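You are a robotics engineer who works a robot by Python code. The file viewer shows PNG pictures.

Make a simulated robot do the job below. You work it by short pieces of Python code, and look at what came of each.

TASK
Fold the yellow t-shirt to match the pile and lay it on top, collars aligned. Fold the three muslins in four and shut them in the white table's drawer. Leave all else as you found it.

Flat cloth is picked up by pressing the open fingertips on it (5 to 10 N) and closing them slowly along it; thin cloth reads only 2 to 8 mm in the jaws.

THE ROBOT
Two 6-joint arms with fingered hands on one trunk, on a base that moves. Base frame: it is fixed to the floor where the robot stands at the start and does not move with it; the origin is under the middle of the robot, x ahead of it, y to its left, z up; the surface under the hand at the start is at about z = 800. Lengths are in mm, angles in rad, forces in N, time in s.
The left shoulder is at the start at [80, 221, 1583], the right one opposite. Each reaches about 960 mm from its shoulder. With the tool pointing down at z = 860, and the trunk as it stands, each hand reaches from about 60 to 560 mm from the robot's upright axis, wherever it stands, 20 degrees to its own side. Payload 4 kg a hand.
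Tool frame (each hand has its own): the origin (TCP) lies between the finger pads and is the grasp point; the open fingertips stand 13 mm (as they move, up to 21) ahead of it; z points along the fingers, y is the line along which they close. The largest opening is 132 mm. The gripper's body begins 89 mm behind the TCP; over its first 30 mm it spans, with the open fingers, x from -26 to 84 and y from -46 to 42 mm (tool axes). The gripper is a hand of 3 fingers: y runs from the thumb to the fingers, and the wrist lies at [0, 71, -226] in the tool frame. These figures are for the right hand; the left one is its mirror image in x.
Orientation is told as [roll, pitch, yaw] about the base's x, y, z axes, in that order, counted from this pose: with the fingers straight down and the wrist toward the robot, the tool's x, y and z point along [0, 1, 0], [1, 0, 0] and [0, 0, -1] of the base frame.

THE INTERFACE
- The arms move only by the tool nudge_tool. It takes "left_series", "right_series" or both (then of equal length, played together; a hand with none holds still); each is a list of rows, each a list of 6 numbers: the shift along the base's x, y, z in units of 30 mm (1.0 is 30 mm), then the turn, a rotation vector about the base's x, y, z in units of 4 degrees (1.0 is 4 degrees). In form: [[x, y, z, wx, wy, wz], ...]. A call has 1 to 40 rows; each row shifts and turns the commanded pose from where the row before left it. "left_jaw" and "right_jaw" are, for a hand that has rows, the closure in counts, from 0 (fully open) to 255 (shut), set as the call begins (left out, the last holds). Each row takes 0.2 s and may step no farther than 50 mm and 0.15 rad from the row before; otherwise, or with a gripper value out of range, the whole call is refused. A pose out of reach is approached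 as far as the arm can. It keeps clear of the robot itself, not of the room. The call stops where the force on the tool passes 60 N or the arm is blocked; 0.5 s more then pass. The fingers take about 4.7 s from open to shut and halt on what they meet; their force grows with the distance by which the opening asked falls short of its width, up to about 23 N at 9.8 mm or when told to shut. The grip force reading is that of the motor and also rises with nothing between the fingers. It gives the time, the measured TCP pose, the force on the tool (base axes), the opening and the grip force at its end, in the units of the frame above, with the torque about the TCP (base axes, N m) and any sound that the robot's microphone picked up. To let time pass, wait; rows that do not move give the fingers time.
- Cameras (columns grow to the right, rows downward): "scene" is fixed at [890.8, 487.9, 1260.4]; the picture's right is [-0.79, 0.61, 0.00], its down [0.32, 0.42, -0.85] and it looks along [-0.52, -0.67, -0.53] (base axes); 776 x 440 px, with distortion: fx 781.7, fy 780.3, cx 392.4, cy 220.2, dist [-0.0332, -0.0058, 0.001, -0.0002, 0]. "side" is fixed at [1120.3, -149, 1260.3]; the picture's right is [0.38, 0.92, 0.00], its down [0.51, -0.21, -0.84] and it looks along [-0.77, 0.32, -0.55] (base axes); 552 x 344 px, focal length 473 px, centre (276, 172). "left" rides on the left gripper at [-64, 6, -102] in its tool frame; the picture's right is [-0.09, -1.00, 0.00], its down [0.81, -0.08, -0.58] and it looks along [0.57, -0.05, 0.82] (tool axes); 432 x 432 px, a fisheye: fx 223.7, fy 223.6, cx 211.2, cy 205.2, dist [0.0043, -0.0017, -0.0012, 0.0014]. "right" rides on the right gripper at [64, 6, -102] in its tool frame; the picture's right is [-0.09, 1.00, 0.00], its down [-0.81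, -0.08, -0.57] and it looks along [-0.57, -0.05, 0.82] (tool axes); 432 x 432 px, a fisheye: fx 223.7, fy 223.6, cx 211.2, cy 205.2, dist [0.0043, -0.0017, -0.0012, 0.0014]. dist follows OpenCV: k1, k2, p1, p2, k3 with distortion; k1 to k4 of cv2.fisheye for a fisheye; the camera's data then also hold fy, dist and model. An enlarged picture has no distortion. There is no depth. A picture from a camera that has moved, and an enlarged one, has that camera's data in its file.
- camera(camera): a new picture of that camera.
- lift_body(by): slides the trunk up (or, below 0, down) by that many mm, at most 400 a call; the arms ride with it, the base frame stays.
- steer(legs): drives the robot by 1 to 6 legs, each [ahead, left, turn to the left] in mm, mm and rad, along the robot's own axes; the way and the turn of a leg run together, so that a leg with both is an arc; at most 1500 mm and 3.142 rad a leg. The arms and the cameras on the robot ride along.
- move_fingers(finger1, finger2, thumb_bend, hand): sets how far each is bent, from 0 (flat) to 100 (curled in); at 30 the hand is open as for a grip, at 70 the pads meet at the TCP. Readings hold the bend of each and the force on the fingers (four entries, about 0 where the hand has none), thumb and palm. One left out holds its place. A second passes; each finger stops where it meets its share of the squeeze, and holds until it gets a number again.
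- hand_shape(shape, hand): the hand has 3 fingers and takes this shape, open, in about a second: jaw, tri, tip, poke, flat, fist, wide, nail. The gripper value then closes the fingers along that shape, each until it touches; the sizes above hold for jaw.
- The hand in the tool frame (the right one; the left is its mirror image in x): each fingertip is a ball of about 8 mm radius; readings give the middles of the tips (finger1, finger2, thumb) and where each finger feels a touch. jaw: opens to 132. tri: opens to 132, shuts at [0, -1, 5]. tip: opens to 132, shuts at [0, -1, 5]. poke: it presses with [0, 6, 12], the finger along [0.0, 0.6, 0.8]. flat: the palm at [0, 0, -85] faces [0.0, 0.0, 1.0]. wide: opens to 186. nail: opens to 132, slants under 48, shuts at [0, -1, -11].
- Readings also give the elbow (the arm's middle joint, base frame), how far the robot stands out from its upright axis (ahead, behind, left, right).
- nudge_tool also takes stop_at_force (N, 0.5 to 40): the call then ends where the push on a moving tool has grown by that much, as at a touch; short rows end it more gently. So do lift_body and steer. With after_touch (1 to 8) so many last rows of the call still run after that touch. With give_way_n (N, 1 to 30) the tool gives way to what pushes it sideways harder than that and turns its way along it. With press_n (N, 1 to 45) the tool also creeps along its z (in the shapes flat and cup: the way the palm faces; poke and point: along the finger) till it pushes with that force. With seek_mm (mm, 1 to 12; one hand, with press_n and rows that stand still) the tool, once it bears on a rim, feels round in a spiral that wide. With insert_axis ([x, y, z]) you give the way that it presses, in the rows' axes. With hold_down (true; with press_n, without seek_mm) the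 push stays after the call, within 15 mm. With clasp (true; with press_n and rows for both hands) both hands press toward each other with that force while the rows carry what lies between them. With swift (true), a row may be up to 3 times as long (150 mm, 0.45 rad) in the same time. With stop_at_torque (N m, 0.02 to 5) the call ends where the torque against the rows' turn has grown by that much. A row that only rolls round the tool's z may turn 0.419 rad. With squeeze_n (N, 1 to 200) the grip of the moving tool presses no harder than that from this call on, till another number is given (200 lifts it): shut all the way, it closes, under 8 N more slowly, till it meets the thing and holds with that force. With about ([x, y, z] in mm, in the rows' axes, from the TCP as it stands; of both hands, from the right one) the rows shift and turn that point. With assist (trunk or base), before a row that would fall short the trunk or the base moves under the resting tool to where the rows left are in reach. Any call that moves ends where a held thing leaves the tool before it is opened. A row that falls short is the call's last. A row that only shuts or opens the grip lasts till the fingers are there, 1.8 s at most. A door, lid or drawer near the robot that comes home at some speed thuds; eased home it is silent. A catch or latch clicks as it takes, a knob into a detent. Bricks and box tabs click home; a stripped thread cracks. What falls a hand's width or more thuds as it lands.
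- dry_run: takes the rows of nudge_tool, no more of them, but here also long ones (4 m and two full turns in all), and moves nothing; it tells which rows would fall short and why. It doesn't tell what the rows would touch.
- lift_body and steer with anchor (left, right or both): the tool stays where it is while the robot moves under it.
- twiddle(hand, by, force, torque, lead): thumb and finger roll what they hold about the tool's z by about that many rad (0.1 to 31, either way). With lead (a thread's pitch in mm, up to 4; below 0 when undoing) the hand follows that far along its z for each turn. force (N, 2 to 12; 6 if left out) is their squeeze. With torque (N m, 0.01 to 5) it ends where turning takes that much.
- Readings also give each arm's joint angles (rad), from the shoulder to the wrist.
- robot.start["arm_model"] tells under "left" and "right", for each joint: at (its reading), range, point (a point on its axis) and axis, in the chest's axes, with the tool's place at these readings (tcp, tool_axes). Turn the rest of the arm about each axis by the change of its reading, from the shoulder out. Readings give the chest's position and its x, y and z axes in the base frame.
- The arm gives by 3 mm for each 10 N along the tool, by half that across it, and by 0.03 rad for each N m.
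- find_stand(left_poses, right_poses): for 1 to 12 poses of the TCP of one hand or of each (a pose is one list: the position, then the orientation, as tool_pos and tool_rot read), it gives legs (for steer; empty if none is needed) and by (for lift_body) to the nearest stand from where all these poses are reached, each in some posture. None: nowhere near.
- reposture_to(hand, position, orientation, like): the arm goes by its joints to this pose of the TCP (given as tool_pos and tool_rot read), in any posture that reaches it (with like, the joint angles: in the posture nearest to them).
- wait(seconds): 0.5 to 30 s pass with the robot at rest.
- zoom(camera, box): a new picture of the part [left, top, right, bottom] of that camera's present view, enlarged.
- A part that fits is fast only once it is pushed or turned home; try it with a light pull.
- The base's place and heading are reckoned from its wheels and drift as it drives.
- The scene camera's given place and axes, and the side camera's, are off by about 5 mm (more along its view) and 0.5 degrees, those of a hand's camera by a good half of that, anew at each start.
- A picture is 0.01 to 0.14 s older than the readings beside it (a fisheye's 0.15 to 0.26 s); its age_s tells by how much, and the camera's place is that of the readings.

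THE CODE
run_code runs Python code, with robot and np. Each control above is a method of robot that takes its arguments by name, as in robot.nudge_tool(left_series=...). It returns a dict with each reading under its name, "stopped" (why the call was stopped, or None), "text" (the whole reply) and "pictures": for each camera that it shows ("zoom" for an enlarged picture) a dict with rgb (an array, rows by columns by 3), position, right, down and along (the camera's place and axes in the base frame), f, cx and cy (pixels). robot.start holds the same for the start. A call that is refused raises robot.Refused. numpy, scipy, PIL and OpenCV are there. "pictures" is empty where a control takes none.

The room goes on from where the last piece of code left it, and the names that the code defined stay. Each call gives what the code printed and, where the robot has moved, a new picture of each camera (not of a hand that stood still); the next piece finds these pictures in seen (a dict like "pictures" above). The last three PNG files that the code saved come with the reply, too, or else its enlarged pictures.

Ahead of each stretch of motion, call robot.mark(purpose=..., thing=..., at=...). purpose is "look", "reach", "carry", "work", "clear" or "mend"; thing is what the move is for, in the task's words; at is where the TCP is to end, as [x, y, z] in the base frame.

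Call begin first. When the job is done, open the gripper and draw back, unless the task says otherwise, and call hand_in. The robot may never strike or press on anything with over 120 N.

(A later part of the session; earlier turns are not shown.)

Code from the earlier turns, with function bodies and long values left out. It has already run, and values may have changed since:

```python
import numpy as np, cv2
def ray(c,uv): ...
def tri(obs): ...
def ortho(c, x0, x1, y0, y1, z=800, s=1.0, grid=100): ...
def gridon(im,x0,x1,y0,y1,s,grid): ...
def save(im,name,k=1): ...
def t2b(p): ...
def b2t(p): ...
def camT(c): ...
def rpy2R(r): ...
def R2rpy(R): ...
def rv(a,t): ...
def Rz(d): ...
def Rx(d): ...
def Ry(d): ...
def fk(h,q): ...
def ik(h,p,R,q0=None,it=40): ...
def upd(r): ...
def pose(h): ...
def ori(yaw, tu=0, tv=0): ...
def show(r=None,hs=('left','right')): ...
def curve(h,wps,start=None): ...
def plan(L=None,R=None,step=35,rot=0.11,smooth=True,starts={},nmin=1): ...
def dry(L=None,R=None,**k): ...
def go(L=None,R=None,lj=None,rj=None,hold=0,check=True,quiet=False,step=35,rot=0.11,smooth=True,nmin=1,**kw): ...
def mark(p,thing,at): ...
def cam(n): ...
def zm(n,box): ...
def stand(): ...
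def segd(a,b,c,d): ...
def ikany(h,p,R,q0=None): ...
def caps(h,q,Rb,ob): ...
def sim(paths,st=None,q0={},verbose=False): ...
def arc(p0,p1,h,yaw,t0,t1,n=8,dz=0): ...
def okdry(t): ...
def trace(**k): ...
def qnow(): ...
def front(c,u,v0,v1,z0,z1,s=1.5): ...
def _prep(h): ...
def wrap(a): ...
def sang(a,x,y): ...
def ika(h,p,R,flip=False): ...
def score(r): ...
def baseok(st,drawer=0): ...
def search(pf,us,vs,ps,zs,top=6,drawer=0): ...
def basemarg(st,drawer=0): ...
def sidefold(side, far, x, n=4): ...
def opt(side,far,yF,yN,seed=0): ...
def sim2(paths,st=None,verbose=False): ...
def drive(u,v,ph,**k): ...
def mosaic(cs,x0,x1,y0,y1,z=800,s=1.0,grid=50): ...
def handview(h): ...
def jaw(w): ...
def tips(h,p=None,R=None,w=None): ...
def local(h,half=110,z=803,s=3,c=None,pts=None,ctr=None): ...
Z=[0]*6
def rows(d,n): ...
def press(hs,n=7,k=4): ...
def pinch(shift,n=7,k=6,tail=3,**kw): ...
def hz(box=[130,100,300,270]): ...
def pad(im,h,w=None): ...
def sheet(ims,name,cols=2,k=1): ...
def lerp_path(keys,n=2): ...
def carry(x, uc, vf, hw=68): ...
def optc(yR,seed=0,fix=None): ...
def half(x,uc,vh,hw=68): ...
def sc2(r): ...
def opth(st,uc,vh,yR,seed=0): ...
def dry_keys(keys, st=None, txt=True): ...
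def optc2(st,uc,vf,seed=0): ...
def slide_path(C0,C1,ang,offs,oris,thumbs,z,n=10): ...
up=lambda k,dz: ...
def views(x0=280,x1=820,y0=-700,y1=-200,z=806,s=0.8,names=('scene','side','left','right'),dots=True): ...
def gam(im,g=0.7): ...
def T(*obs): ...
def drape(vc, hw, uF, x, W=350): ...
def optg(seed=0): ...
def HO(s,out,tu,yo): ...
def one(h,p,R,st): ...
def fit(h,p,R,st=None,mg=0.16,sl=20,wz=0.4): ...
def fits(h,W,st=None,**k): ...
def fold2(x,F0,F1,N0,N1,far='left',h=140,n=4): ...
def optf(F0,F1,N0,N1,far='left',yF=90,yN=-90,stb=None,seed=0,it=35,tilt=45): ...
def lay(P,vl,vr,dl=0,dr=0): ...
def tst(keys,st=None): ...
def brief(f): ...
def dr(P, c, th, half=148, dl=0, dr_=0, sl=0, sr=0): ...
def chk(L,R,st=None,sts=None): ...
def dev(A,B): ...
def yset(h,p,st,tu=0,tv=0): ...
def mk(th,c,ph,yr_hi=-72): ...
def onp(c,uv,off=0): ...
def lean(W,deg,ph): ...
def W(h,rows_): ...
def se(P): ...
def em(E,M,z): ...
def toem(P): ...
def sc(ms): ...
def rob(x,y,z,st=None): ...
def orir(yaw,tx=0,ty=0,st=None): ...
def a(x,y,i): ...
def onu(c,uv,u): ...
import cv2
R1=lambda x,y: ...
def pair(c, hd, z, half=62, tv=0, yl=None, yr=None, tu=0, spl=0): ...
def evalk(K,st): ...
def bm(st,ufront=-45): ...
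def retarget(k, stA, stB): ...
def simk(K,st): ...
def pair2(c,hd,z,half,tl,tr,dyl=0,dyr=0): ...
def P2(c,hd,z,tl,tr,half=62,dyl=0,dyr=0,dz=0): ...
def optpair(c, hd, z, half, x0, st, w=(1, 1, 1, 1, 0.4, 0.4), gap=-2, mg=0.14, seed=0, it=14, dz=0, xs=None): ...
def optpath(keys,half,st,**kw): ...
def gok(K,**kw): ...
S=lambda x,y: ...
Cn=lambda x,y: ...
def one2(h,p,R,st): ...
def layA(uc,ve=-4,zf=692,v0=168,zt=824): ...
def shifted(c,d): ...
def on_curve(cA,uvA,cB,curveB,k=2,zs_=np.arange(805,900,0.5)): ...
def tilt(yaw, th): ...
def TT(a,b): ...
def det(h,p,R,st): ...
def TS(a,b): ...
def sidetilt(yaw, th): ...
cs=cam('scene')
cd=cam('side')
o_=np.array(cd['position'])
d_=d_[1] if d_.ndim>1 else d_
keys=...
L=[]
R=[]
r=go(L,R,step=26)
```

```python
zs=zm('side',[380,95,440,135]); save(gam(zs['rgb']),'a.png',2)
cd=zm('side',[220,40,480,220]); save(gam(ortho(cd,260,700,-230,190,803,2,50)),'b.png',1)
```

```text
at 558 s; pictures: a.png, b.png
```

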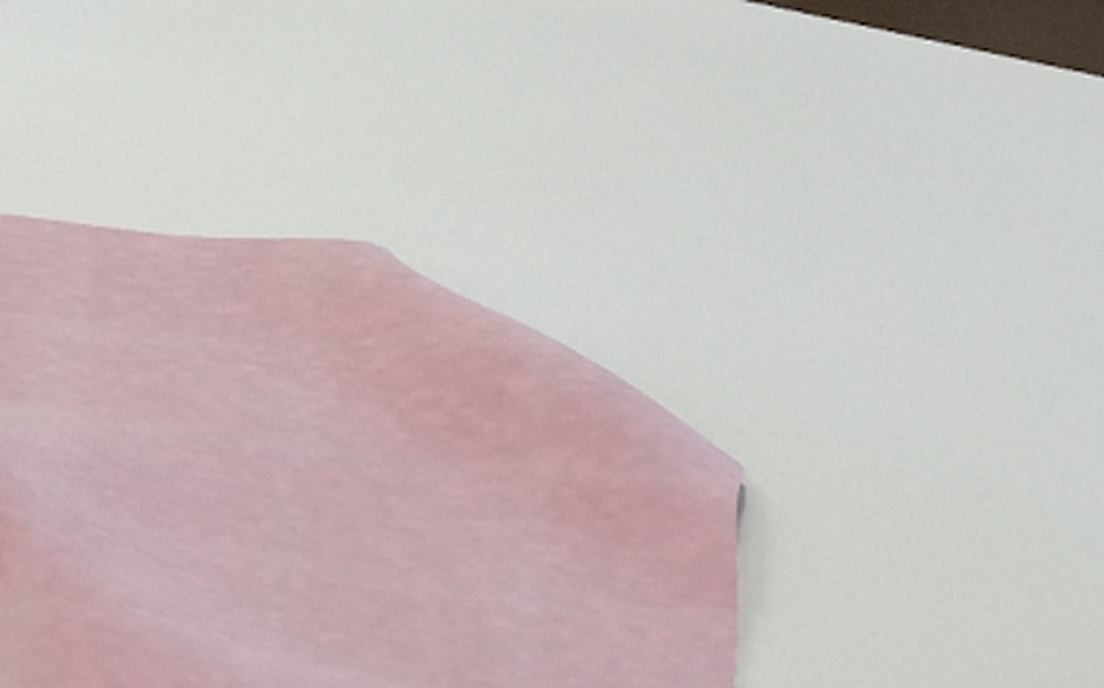

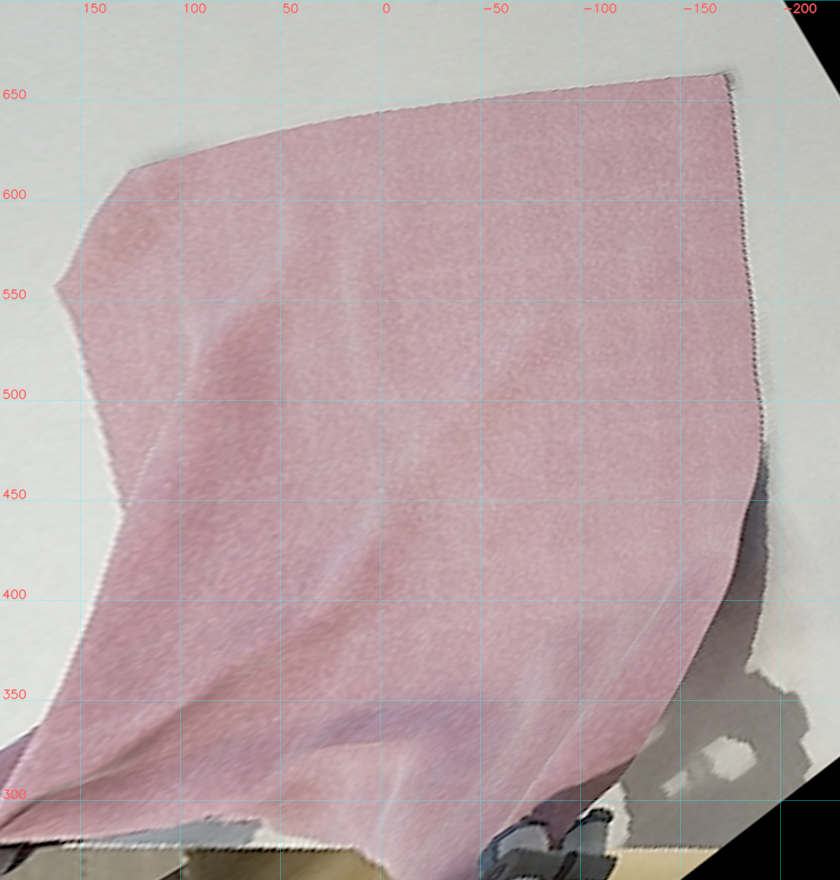

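```python
L=[((312,79,842),ori(92,-25,0)),((304,79,830),ori(95,-18,0))]
R=[((328,-190,845),ori(-72,-33,-5)),((325,-196,834),ori(-70,-33,-5))]
r=go(L,R,step=10,stop_at_force=4)
mark('clear','pink muslin',[290,-220,880])
r=upd(robot.nudge_tool(left_series=[Z]*4,right_series=[Z]*4,left_jaw=jaw(28),right_jaw=jaw(28))); show(r)
sheet([gam(zm('left',[110,70,330,290])['rgb']),gam(zm('right',[110,70,330,290])['rgb'])],'b.png',2,2)
```

```text
l [303.4  79.3 830.6] rpy [-18.   2.  95.] F [ 0.8  1.1 -0.6] w 0.0 g 23.2 ff [0.0, 0.0, 0.1, 0.0, 0.1]
r [ 324.7 -196.2  833.7] rpy [ 33.  -6. -72.] F [-1.7  1.   0.2] w 0.0 g 0.1 ff [0.0, 0.1, 0.0, 0.1, 0.0]
t 560.5 base [-92. -65.] 4.8 chest z 1520.6 
l [303.4  79.  830.4] rpy [-18.   1.  95.] F [ 1.   1.3 -0.8] w 27.3 g 0.1 ff [0.1, 0.1, 0.1, 0.0, 0.0]
r [ 324.8 -196.1  833.8] rpy [ 33.  -6. -72.] F [-1.8  1.   0.1] w 27.8 g 0.0 ff [0.0, 0.0, 0.1, 0.0, 0.1]
t 562.1 base [-92. -65.] 4.8 chest z 1520.6
at 562 s; pictures: scene, right, left, side, b.png
```

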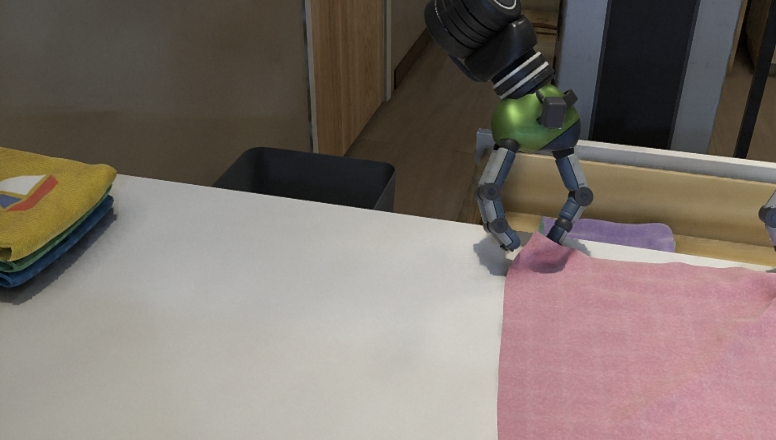

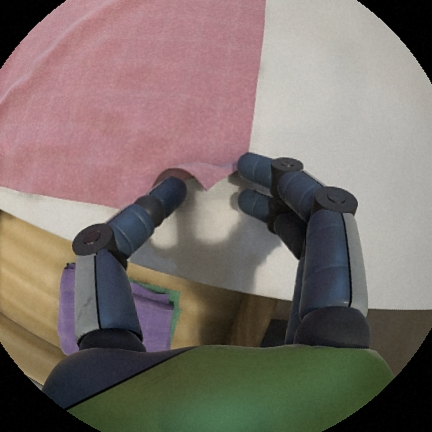

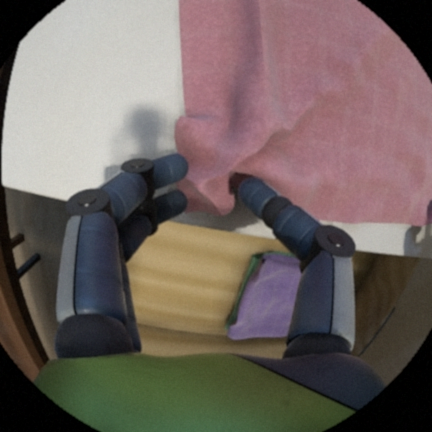

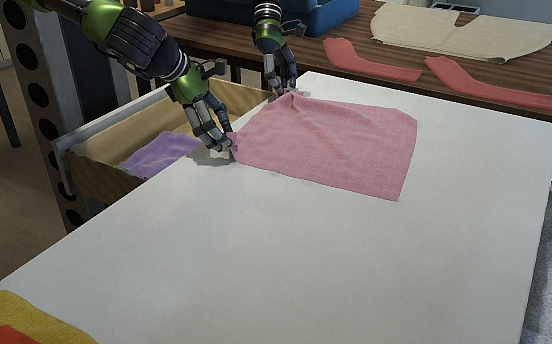

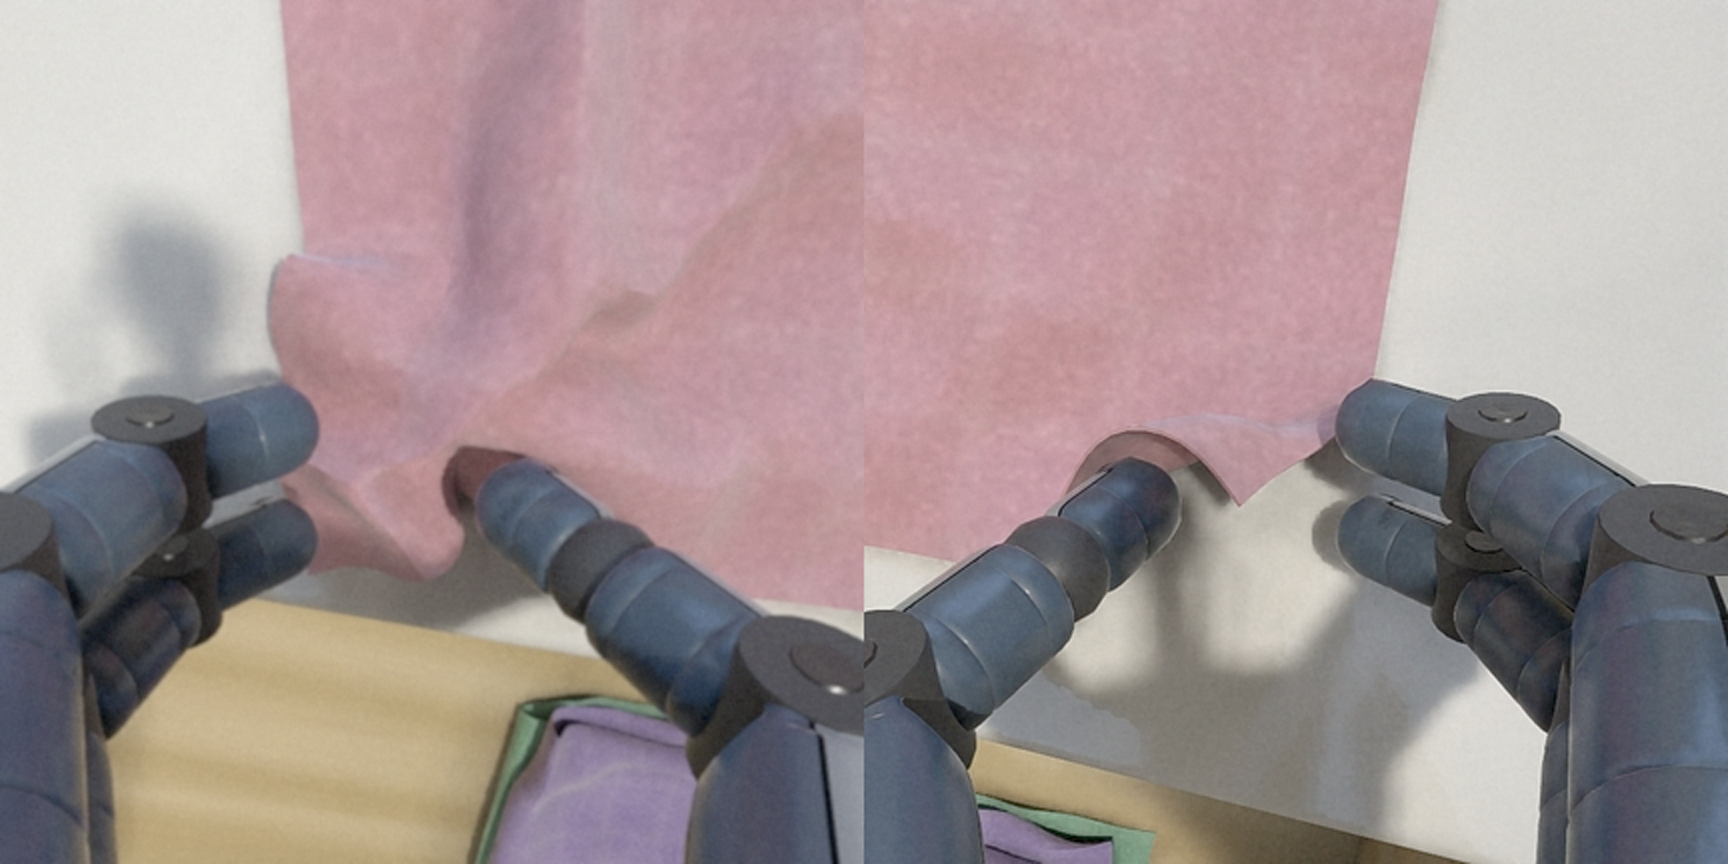

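```python
st=stand()
for stt in [st,(st[0],st[1],st[2],1490),(st[0],st[1],st[2],1460),(st[0],st[1],st[2],1580)]:
    print(np.round(stt))
    for z,tu in [(816,0),(860,-10),(900,-20),(1005,-30),(1005,-45)]:
        print('  z',z,tu,'L',[(y,)+tuple(np.round(one2('left',(448,111,z),ori(y,tu,0),stt)[:2],2).tolist()) for y in (7,22,37)],'R',[(y,)+tuple(np.round(one2('right',(487,-171,z),ori(y,tu,0),stt)[:2],2).tolist()) for y in (7,-8,-23,-38)])
```

```text
[ -92.  -65.    5. 1521.]
  z 816 0 L [(7, 0.3, -9.83), (22, 0.34, -5.54), (37, 0.39, 1.61)] R [(7, 0.28, -19.09), (-8, 0.31, -16.3), (-23, 0.37, -10.47), (-38, 0.46, -1.93)]
  z 860 -10 L [(7, 0.1, 54.92), (22, 0.13, 58.78), (37, 0.2, 64.94)] R [(7, 0.11, 44.9), (-8, 0.13, 47.92), (-23, 0.18, 53.41), (-38, 0.26, 61.05)]
  z 900 -20 L [(7, 0.08, 113.05), (22, 0.12, 116.36), (37, 0.2, 121.3)] R [(7, 0.08, 102.21), (-8, 0.11, 105.49), (-23, 0.17, 110.53), (-38, 0.26, 117.03)]
  z 1005 -30 L [(7, -0.07, 205.0), (22, -0.01, 208.18), (37, 0.08, 212.57)] R [(7, -0.08, 192.41), (-8, -0.04, 196.23), (-23, 0.03, 201.38), (-38, 0.14, 207.56)]
  z 1005 -45 L [(7, 0.23, 238.48), (22, 0.28, 240.12), (37, 0.36, 241.32)] R [(7, 0.2, 225.28), (-8, 0.24, 229.29), (-23, 0.32, 232.94), (-38, 0.43, 235.96)]
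[ -92.  -65.    5. 1490.]
  z 816 0 L [(7, 0.14, 9.9), (22, 0.16, 14.31), (37, 0.2, 21.66)] R [(7, 0.24, 0.38), (-8, 0.22, 3.24), (-23, 0.22, 9.23), (-38, 0.26, 18.01)]
  z 860 -10 L [(7, -0.01, 74.13), (22, 0.04, 78.14), (37, 0.11, 84.56)] R [(7, 0.0, 63.8), (-8, 0.03, 66.92), (-23, 0.09, 72.61), (-38, 0.17, 80.55)]
  z 900 -20 L [(7, -0.01, 131.98), (22, 0.04, 135.49), (37, 0.12, 140.76)] R [(7, -0.02, 120.8), (-8, 0.02, 124.18), (-23, 0.09, 129.47), (-38, 0.18, 136.35)]
  z 1005 -30 L [(7, -0.15, 221.32), (22, -0.09, 224.75), (37, -0.0, 229.57)] R [(7, -0.17, 208.32), (-8, -0.13, 212.26), (-23, -0.05, 217.73), (-38, 0.06, 224.4)]
  z 1005 -45 L [(7, 0.14, 257.39), (22, 0.19, 259.31), (37, 0.28, 260.99)] R [(7, 0.11, 243.65), (-8, 0.15, 247.83), (-23, 0.23, 251.84), (-38, 0.34, 255.43)]
[ -92.  -65.    5. 1460.]
  z 816 0 L [(7, -0.01, 28.47), (22, 0.02, 33.0), (37, 0.08, 40.56)] R [(7, 0.02, 18.69), (-8, 0.04, 21.63), (-23, 0.08, 27.78), (-38, 0.14, 36.8)]
  z 860 -10 L [(7, -0.1, 92.08), (22, -0.05, 96.24), (37, 0.02, 102.93)] R [(7, -0.09, 81.46), (-8, -0.06, 84.66), (-23, -0.0, 90.55), (-38, 0.09, 98.8)]
  z 900 -20 L [(7, -0.1, 149.57), (22, -0.05, 153.26), (37, 0.04, 158.87)] R [(7, -0.1, 138.04), (-8, -0.07, 141.52), (-23, 0.0, 147.06), (-38, 0.1, 154.33)]
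  z 1005 -30 L [(7, -0.24, 235.97), (22, -0.18, 239.65), (37, -0.08, 244.91)] R [(7, -0.25, 222.59), (-8, -0.21, 226.64), (-23, -0.13, 232.42), (-38, -0.01, 239.59)]
  z 1005 -45 L [(7, 0.05, 274.66), (22, 0.11, 276.87), (37, 0.2, 279.06)] R [(7, 0.02, 260.4), (-8, 0.07, 264.73), (-23, 0.15, 269.13), (-38, 0.26, 273.3)]
[ -92.  -65.    5. 1580.]
  z 816 0 L [(7, 0.36, -50.16), (22, 0.4, -46.09), (37, 0.47, -39.32)] R [(7, 0.34, -58.93), (-8, 0.37, -56.29), (-23, 0.42, -50.76), (-38, 0.51, -42.67)]
  z 860 -10 L [(7, 0.35, 15.34), (22, 0.37, 18.91), (37, 0.42, 24.58)] R [(7, 0.41, 5.88), (-8, 0.41, 8.73), (-23, 0.43, 13.85), (-38, 0.48, 20.91)]
  z 900 -20 L [(7, 0.27, 73.73), (22, 0.31, 76.69), (37, 0.37, 81.04)] R [(7, 0.27, 63.55), (-8, 0.3, 66.63), (-23, 0.35, 71.21), (-38, 0.43, 77.02)]
  z 1005 -30 L [(7, 0.1, 169.83), (22, 0.15, 172.56), (37, 0.23, 176.16)] R [(7, 0.09, 158.05), (-8, 0.13, 161.62), (-23, 0.2, 166.18), (-38, 0.3, 171.46)]
  z 1005 -45 L [(7, 0.4, 198.61), (22, 0.45, 199.74), (37, 0.52, 200.12)] R [(7, 0.37, 186.41), (-8, 0.41, 190.11), (-23, 0.49, 193.09), (-38, 0.59, 195.13)]
at 562 s; pictures: none, as the robot has not moved
```

```python
for stt in [(st[0],st[1],st[2],1490),(-72,-65,7,1490)]:
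    print(np.round(stt),bm(stt))
    for c in [(385,-25),(385,-80),(385,30)]:
        for hd in (7,-5,-15,-25):
            kk=P2(c,hd,817,(0,0),(0,0),60.5,6,0); 
            print('  ',c,hd,evalk([kk],stt).round(2)[:,:2].tolist(),simk([kk],stt)['gap'])
```

```text
[ -92.  -65.    5. 1490.] (147, 63)
   (385, -25) 7 [[0.88, 144.15], [0.77, 59.28]] -18
   (385, -25) -5 [[0.72, 138.45], [0.87, 72.7]] -18
   (385, -25) -15 [[0.59, 131.47], [0.9, 84.2]] -18
   (385, -25) -25 [[0.46, 122.75], [0.81, 95.6]] -18
   (385, -80) 7 [[0.9, 129.72], [0.68, 72.99]] -18
   (385, -80) -5 [[0.81, 125.5], [0.79, 85.58]] -18
   (385, -80) -15 [[0.68, 119.54], [0.88, 96.58]] -18
   (385, -80) -25 [[0.55, 111.62], [0.89, 107.71]] -18
   (385, 30) 7 [[0.79, 153.58], [0.87, 41.39]] -18
   (385, 30) -5 [[0.62, 146.4], [0.89, 55.51]] -18
   (385, 30) -15 [[0.49, 138.42], [0.81, 67.4]] -18
   (385, 30) -25 [[0.37, 128.96], [0.72, 79.0]] -18
[ -72  -65    7 1490] (132, 42)
   (385, -25) 7 [[0.89, 150.09], [0.75, 78.79]] -18
   (385, -25) -5 [[0.73, 144.66], [0.86, 91.9]] -18
   (385, -25) -15 [[0.6, 137.9], [0.91, 103.08]] -18
   (385, -25) -25 [[0.47, 129.41], [0.8, 114.11]] -18
   (385, -80) 7 [[0.89, 135.32], [0.66, 92.58]] -18
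   (385, -80) -5 [[0.82, 131.37], [0.77, 104.84]] -18
   (385, -80) -15 [[0.69, 125.65], [0.87, 115.5]] -18
   (385, -80) -25 [[0.56, 117.96], [0.9, 126.24]] -18
   (385, 30) 7 [[0.79, 159.83], [0.84, 60.68]] -18
   (385, 30) -5 [[0.63, 152.9], [0.91, 74.53]] -18
   (385, 30) -15 [[0.5, 145.14], [0.83, 86.11]] -18
   (385, 30) -25 [[0.38, 135.88], [0.68, 97.35]] -18
at 562 s; pictures: none, as the robot has not moved
```

```python
L=[((288,78,852),ori(93,-20,0)),((320,90,905),ori(75,-22,0)),((432,108,915),ori(38,-24,0))]
R=[((296,-204,848),ori(-70,-33,-5)),((335,-198,900),ori(-58,-28,0)),((472,-174,915),ori(-28,-24,0))]
plan(L,R); print(sim2(trace()))
mark('reach','pink muslin',[487,-171,818])
r=go(L,R,step=30)
vs=views(250,700,-250,200,803,1.4,('side','left','right'))
sheet([gam(i) for i in vs],'a.png',3,1)
```

```text
{'slack': 145, 'marg': 0.2, 'gap': 126, 'body': 28, 'vmin': -351, 'zlow': 882}
l [432.9 108.1 914.3] rpy [-16. -19.  41.] F [ 0.5  0.9 -1.6] w 27.3 g 0.0 ff [0.0, 0.1, 0.1, 0.0, 0.0]
r [ 472.5 -173.7  914.8] rpy [ 12. -21. -30.] F [-1.5 -0.1  0. ] w 27.8 g 0.1 ff [0.0, 0.0, 0.0, 0.0, 0.0]
t 564.8 base [-92. -65.] 4.8 chest z 1520.6
at 565 s; pictures: scene, right, left, side, a.png
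```

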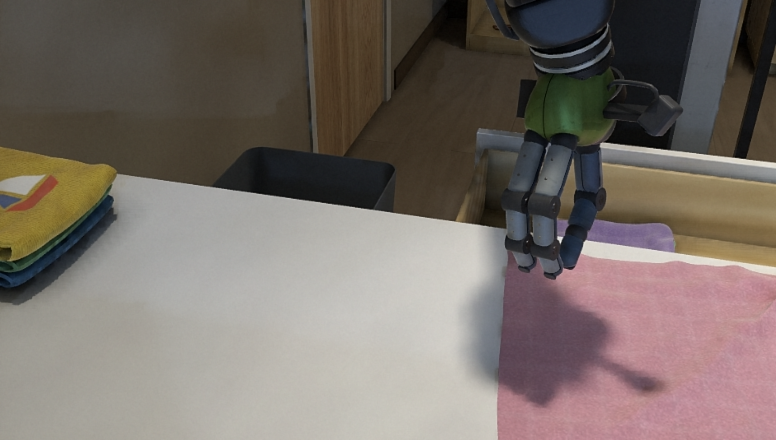

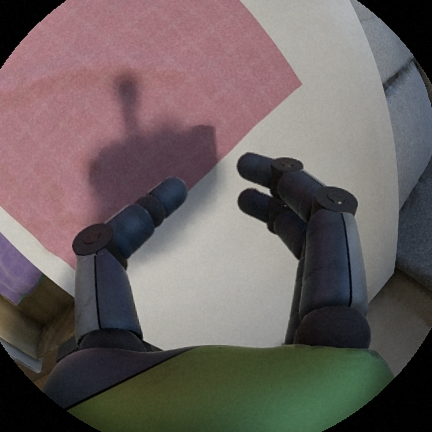

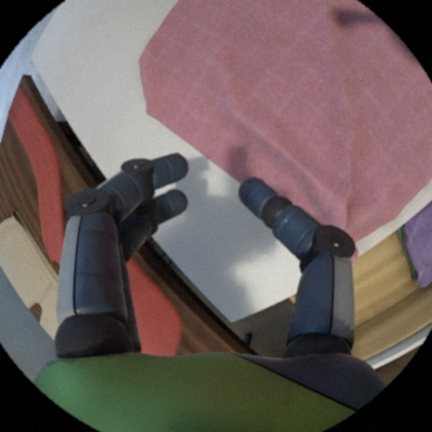

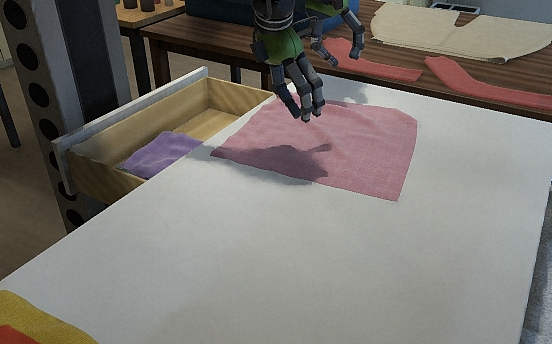

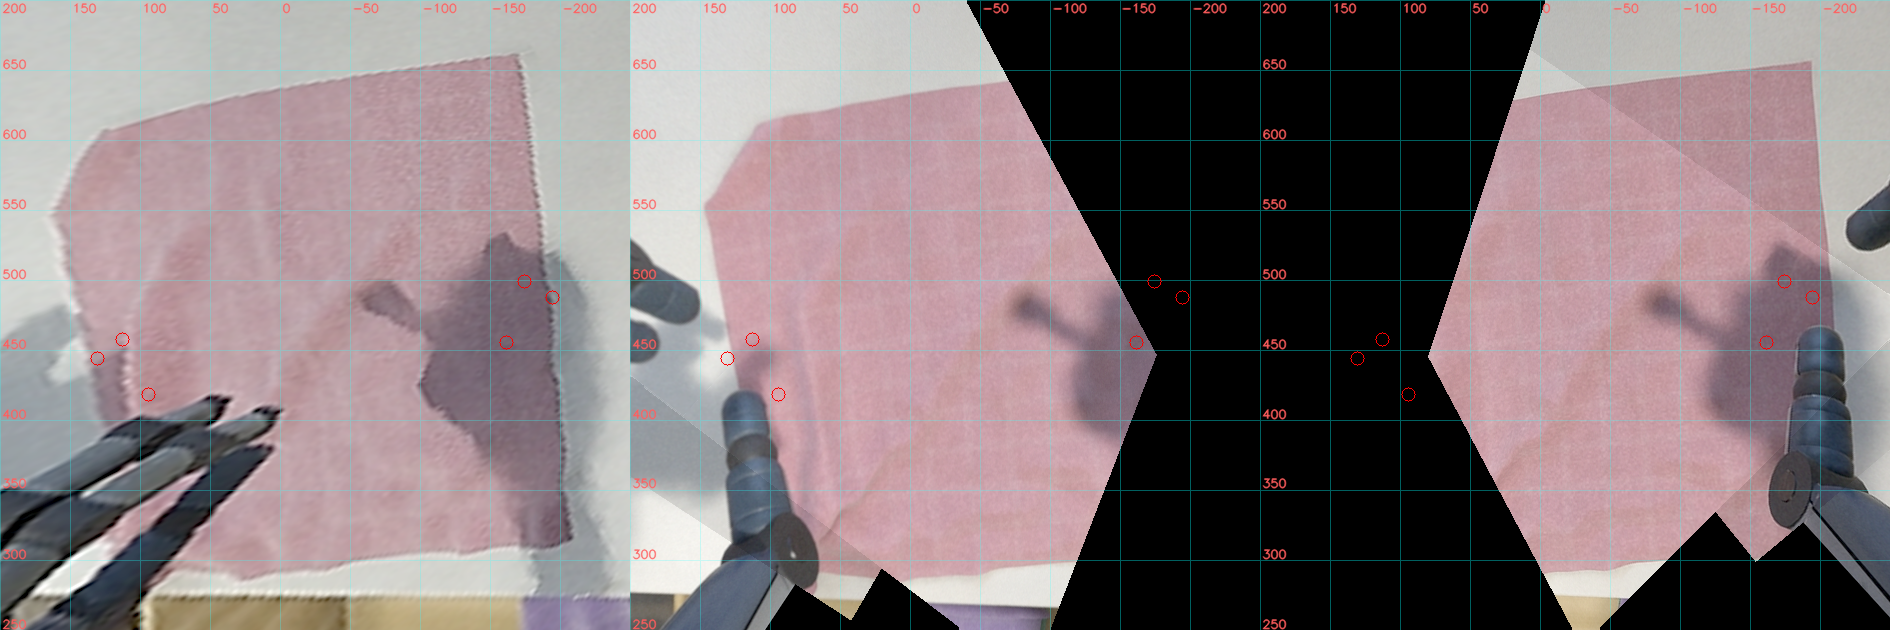

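```python
zl=zm('left',[130,20,400,290]); zs=zm('side',[255,80,345,135])
a_=gam(ortho(zl,250,640,20,190,803,2.6,25)); b_=cv2.resize(gam(zs['rgb']),None,fx=2,fy=2,interpolation=cv2.INTER_CUBIC)
sheet([a_,b_],'a.png',2,1)
zr=zm('right',[60,60,320,320]); save(gam(ortho(zr,280,680,-250,-130,803,2.6,25)),'b.png',1)
```

```text
at 565 s; pictures: a.png, b.png
```

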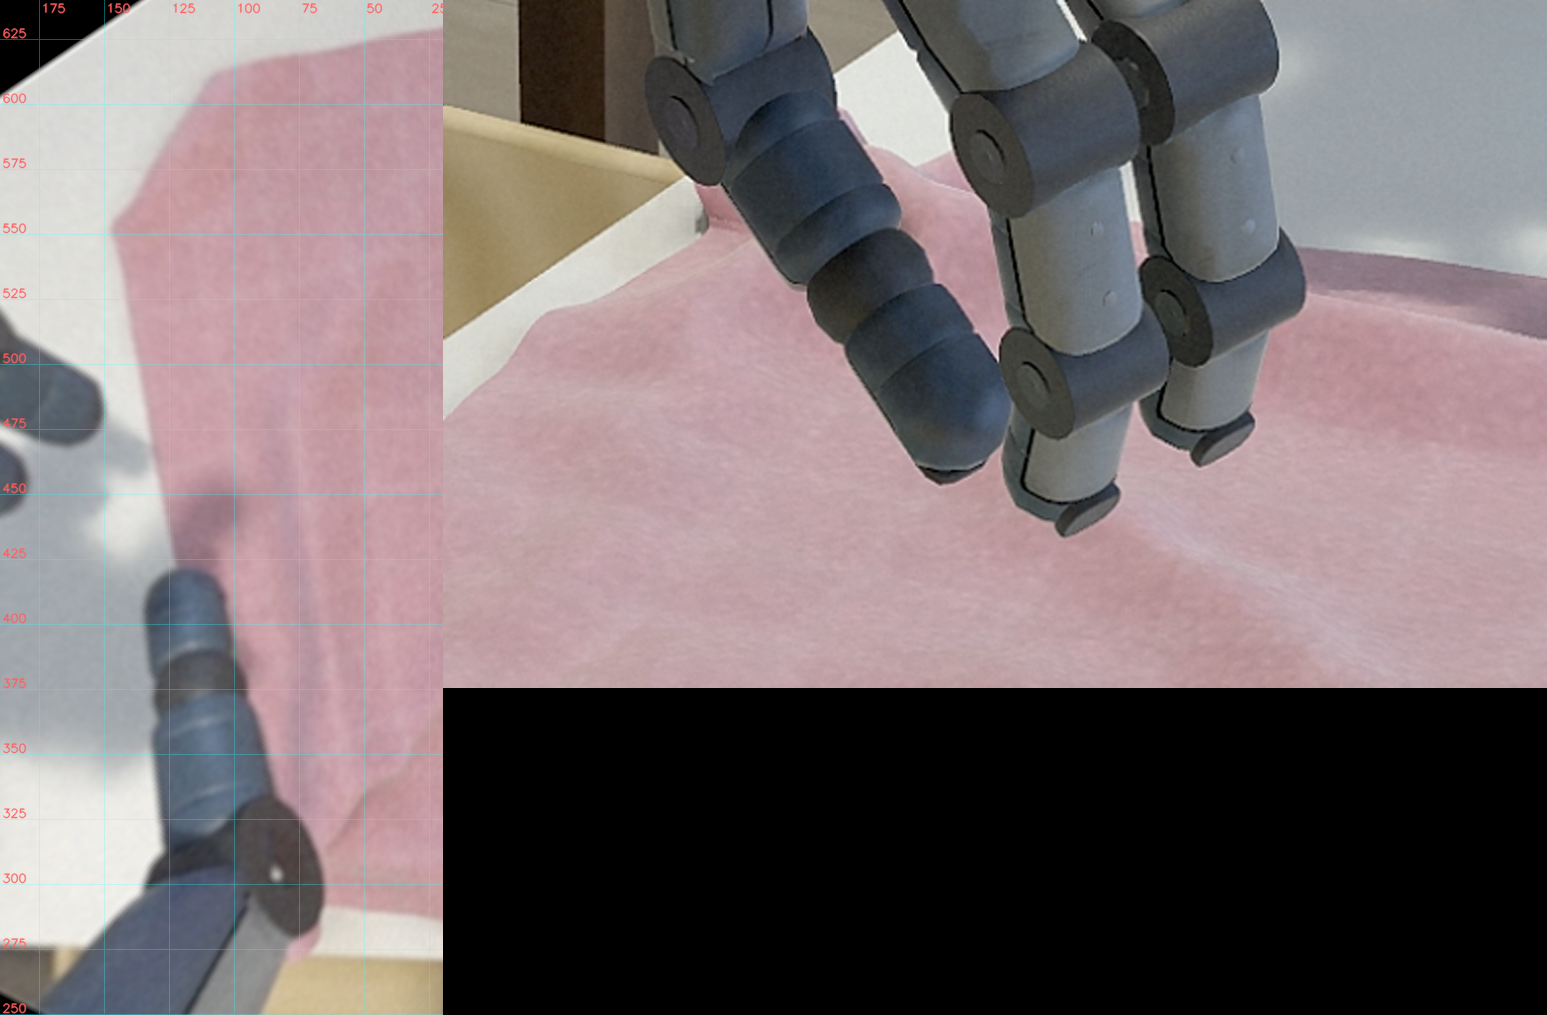

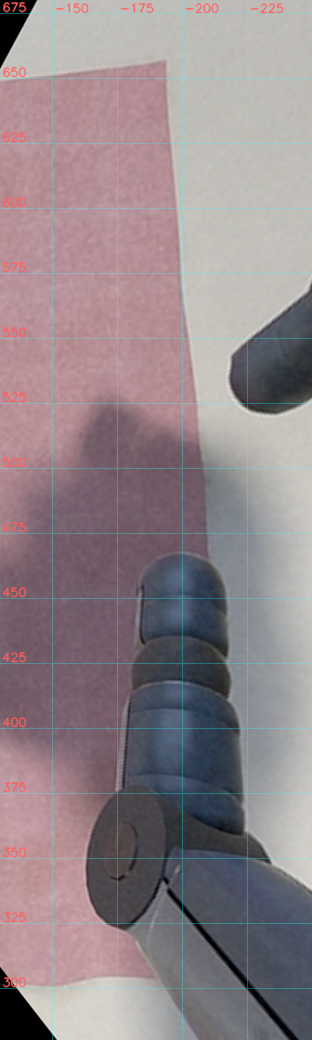

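```python
r=upd(robot.lift_body(by=-30)); st=stand()
L=[((436,101,850),ori(26,-12,0)),((437,99,828),ori(20,-2,0)),((437,99,821),ori(20))]
R=[((478,-179,850),ori(-16,-12,0)),((479.5,-181,828),ori(-10,-2,0)),((479.5,-181,821),ori(-10))]
plan(L,R); print(sim2(trace()))
r=go(L,R,lj=jaw(27),rj=jaw(27),step=20)
sheet([gam(local('left',60,803,5)),gam(local('right',60,803,5))],'a.png',2,1)
```

```text
{'slack': 14, 'marg': 0.06, 'gap': 103, 'body': 69, 'vmin': -333, 'zlow': 888}
l [437.1  99.5 820.7] rpy [ 0.  0. 20.] F [0.6 0.4 0.1] w 26.8 g 0.1 ff [0.0, 0.0, 0.0, 0.0, 0.1]
r [ 479.7 -181.2  819.6] rpy [  0.  -0. -10.] F [-0.7 -0.3 -0.5] w 27.0 g 0.0 ff [0.1, 0.1, 0.0, 0.0, 0.1]
t 568.1 base [-92. -65.] 4.8 chest z 1490.8
at 568 s; pictures: scene, right, left, side, a.png
```

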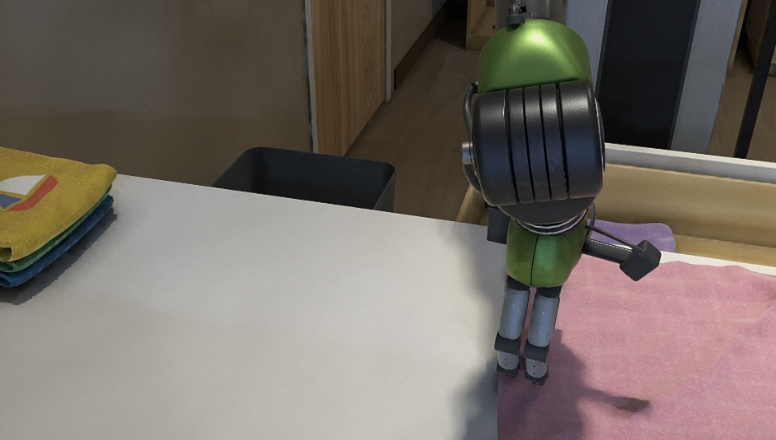

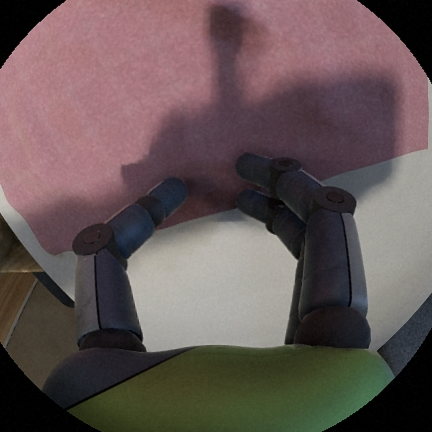

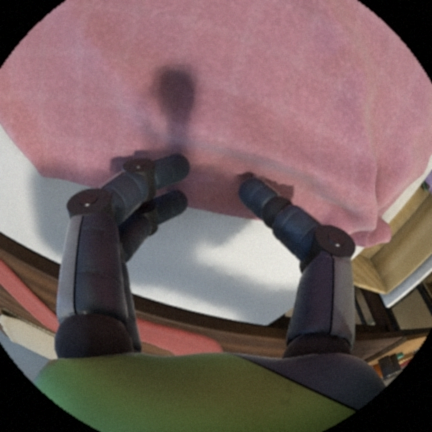

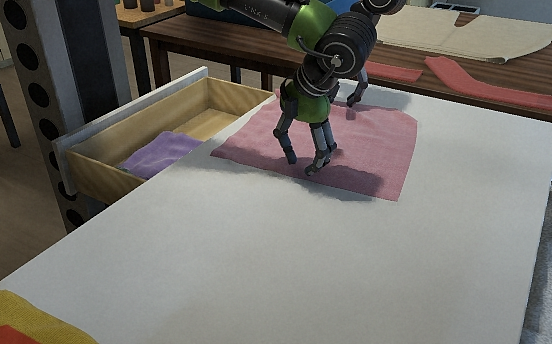

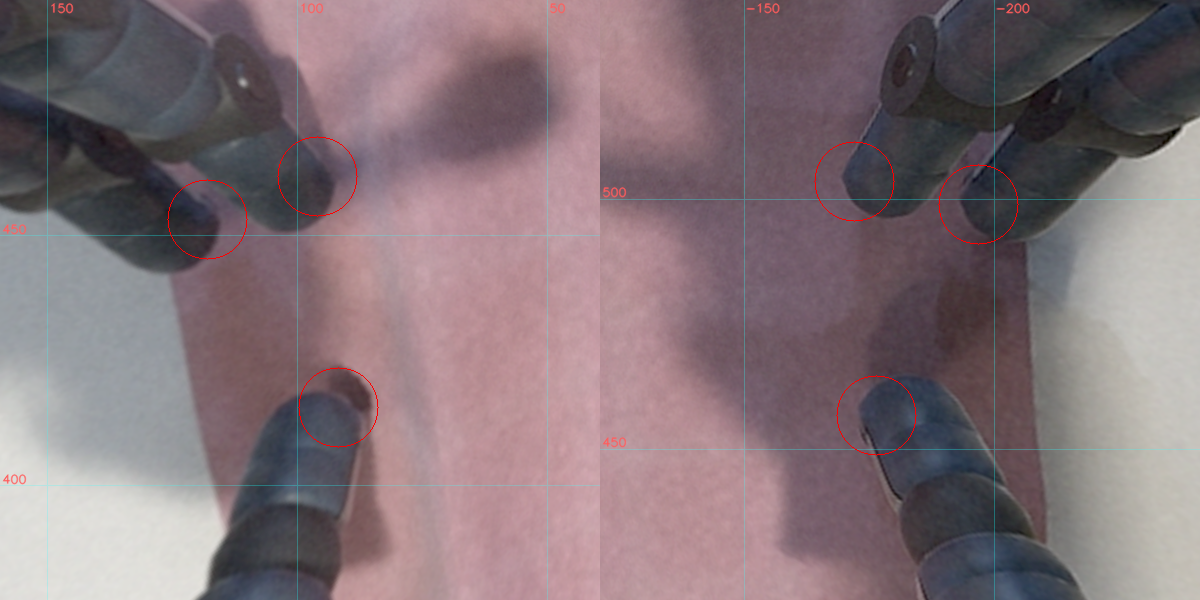

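```python
r=press(['left','right'],7,4); show(r)
r=pinch({'left':(0,0,0),'right':(0,0,0)},k=2,tail=8); show(r)
mark('work','pink muslin',[480,-183,870])
L=[((437,100,842),ori(21,-9,0)),((438,102,872),ori(24,-20,0))]
R=[((479,-182,842),ori(-11,-9,0)),((478,-183,872),ori(-14,-20,0))]
r=go(L,R,step=16)
sheet([gam(cam('left')['rgb']),gam(cam('right')['rgb'])],'b.png',2,2); save(gam(zm('side',[200,40,460,220])['rgb']),'a.png',2)
```

```text
l [437.3  99.4 815.1] rpy [ 0.  0. 20.] F [-0.   1.1  7.4] w 27.3 g 0.1 ff [0.0, 0.0, 0.1, 0.1, 0.1]
r [ 480.4 -180.6  814.9] rpy [  0.  -0. -10.] F [-2.2 -0.9 10.2] w 27.8 g 0.1 ff [0.1, 0.0, 0.1, 0.0, 0.1]
t 569.5 base [-92. -65.] 4.8 chest z 1491.0 
l [438.2  99.5 814.6] rpy [ 0.  0. 20.] F [0.3 1.9 7.1] w 0.0 g 22.8 ff [0.0, 0.0, 0.0, 0.0, 0.0]
r [ 480.6 -180.6  814.7] rpy [  0.  -0. -10.] F [-1.4 -0.6  7.8] w 0.0 g 22.8 ff [0.1, 0.0, 0.0, 0.1, 0.0]
t 573.4 base [-92. -65.] 4.8 chest z 1490.9 
l [435.8 102.  869.3] rpy [ -8. -18.  25.] F [ 0.8  0.9 -1.3] w 0.0 g 23.1 ff [0.0, 0.1, 0.1, 0.0, 0.0]
r [ 476.2 -183.8  869.9] rpy [  5. -19. -15.] F [-0.9  0.2 -0.1] w 0.0 g 22.6 ff [0.0, 0.0, 0.0, 0.0, 0.0]
t 574.8 base [-92. -65.] 4.8 chest z 1490.8
at 575 s; pictures: scene, right, left, side, b.png, a.png
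```

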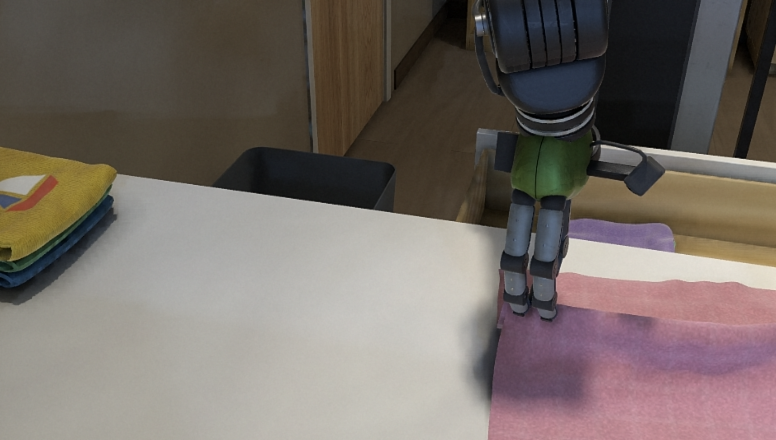

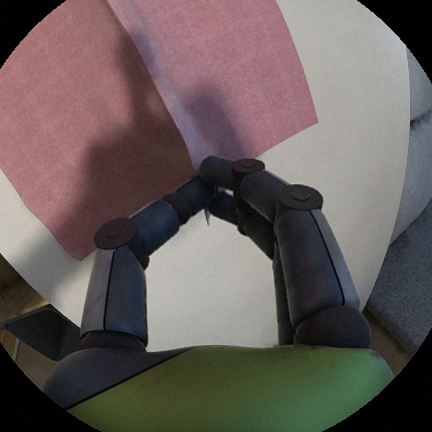

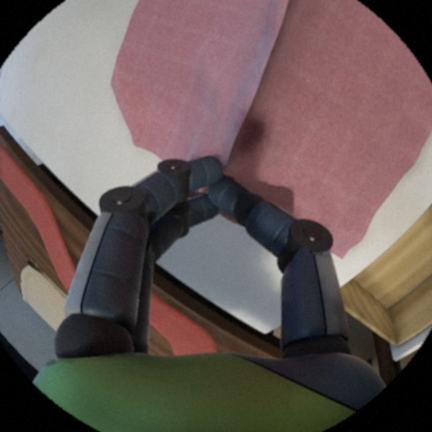

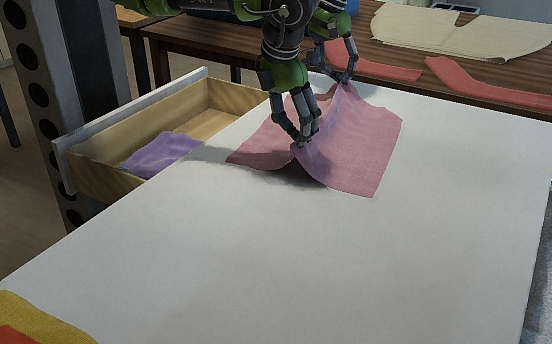

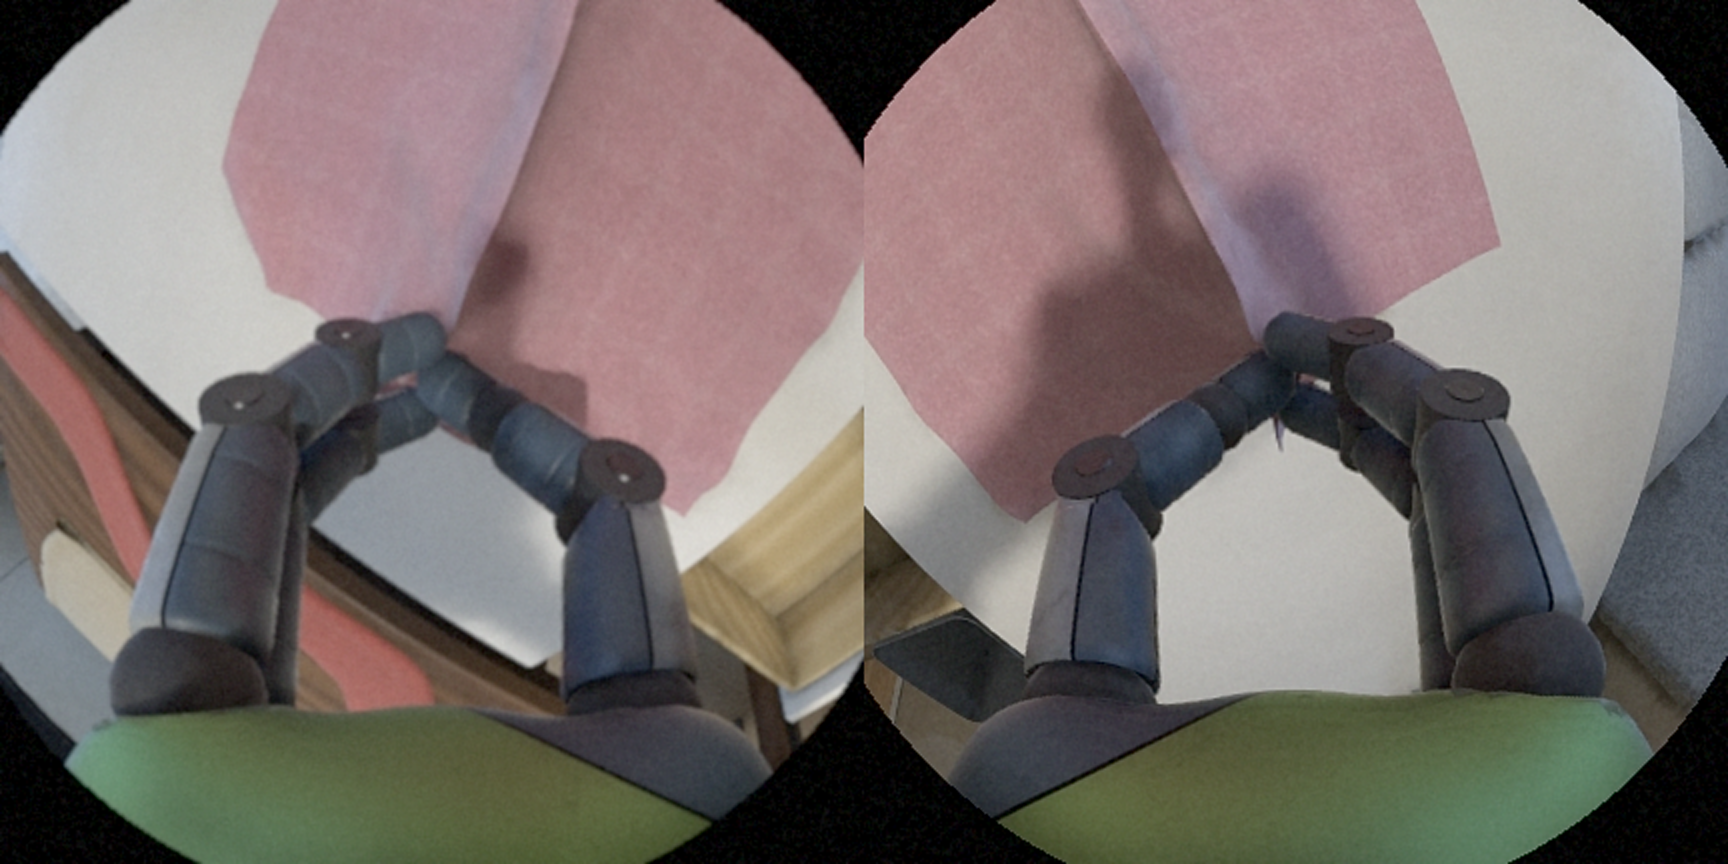

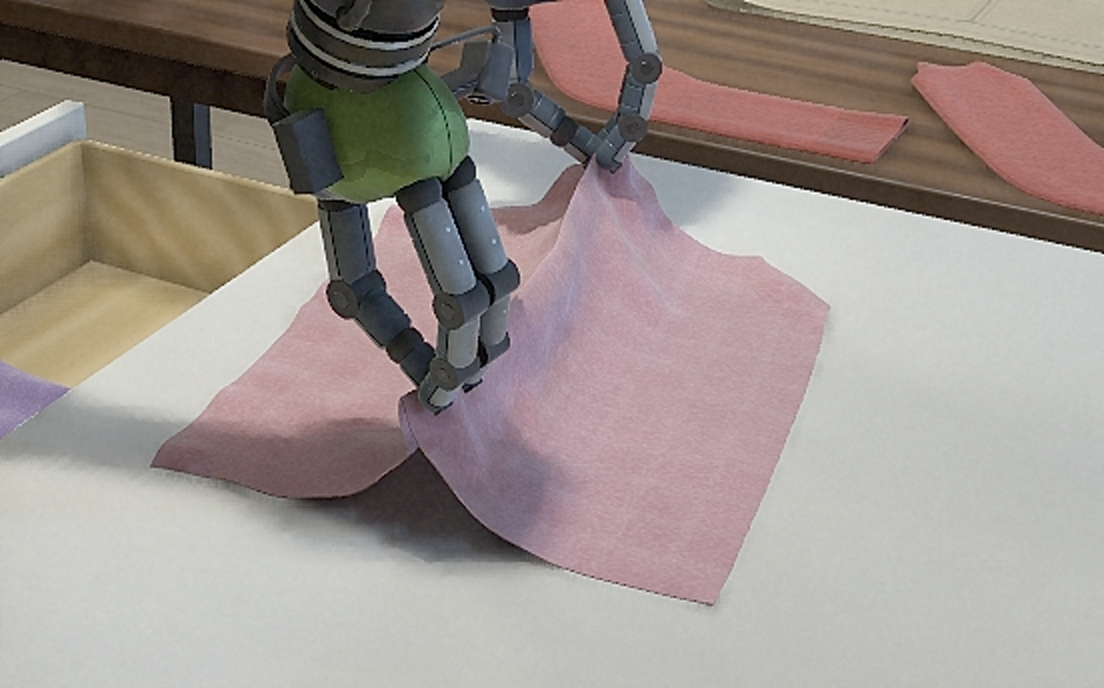

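```python
L=[((450,106,940),ori(28,-36,0)),((480,110,1005),ori(30,-44,0)),((560,112,1012),ori(26,-42,0))]
R=[((480,-184,940),ori(-20,-36,0)),((498,-183,1005),ori(-24,-44,0)),((566,-182,1012),ori(-22,-42,0))]
plan(L,R); print(sim2(trace()))
mark('work','pink muslin',[566,-182,1012])
r=go(L,R,step=24,hold=4)
sheet([gam(cam('left')['rgb']),gam(cam('right')['rgb'])],'b.png',2,2); sheet([gam(zm('side',[280,0,500,170])['rgb']),gam(zm('scene',[400,100,776,440])['rgb'])],'a.png',2,1.4)
```

```text
{'slack': 117, 'marg': 0.11, 'gap': 112, 'body': 64, 'vmin': -333, 'zlow': 930}
l [ 559.7  112.1 1011.4] rpy [-21. -37.  33.] F [ 1.1  1.1 -2.8] w 0.0 g 23.3 ff [0.0, 0.0, 0.0, 0.1, 0.0]
r [ 566.2 -181.3 1012. ] rpy [ 19. -39. -29.] F [-2.   0.9  0.5] w 0.0 g 23.3 ff [0.1, 0.0, 0.1, 0.0, 0.0]
t 578.8 base [-92. -65.] 4.8 chest z 1490.8
at 579 s; pictures: scene, right, left, side, b.png, a.png
```

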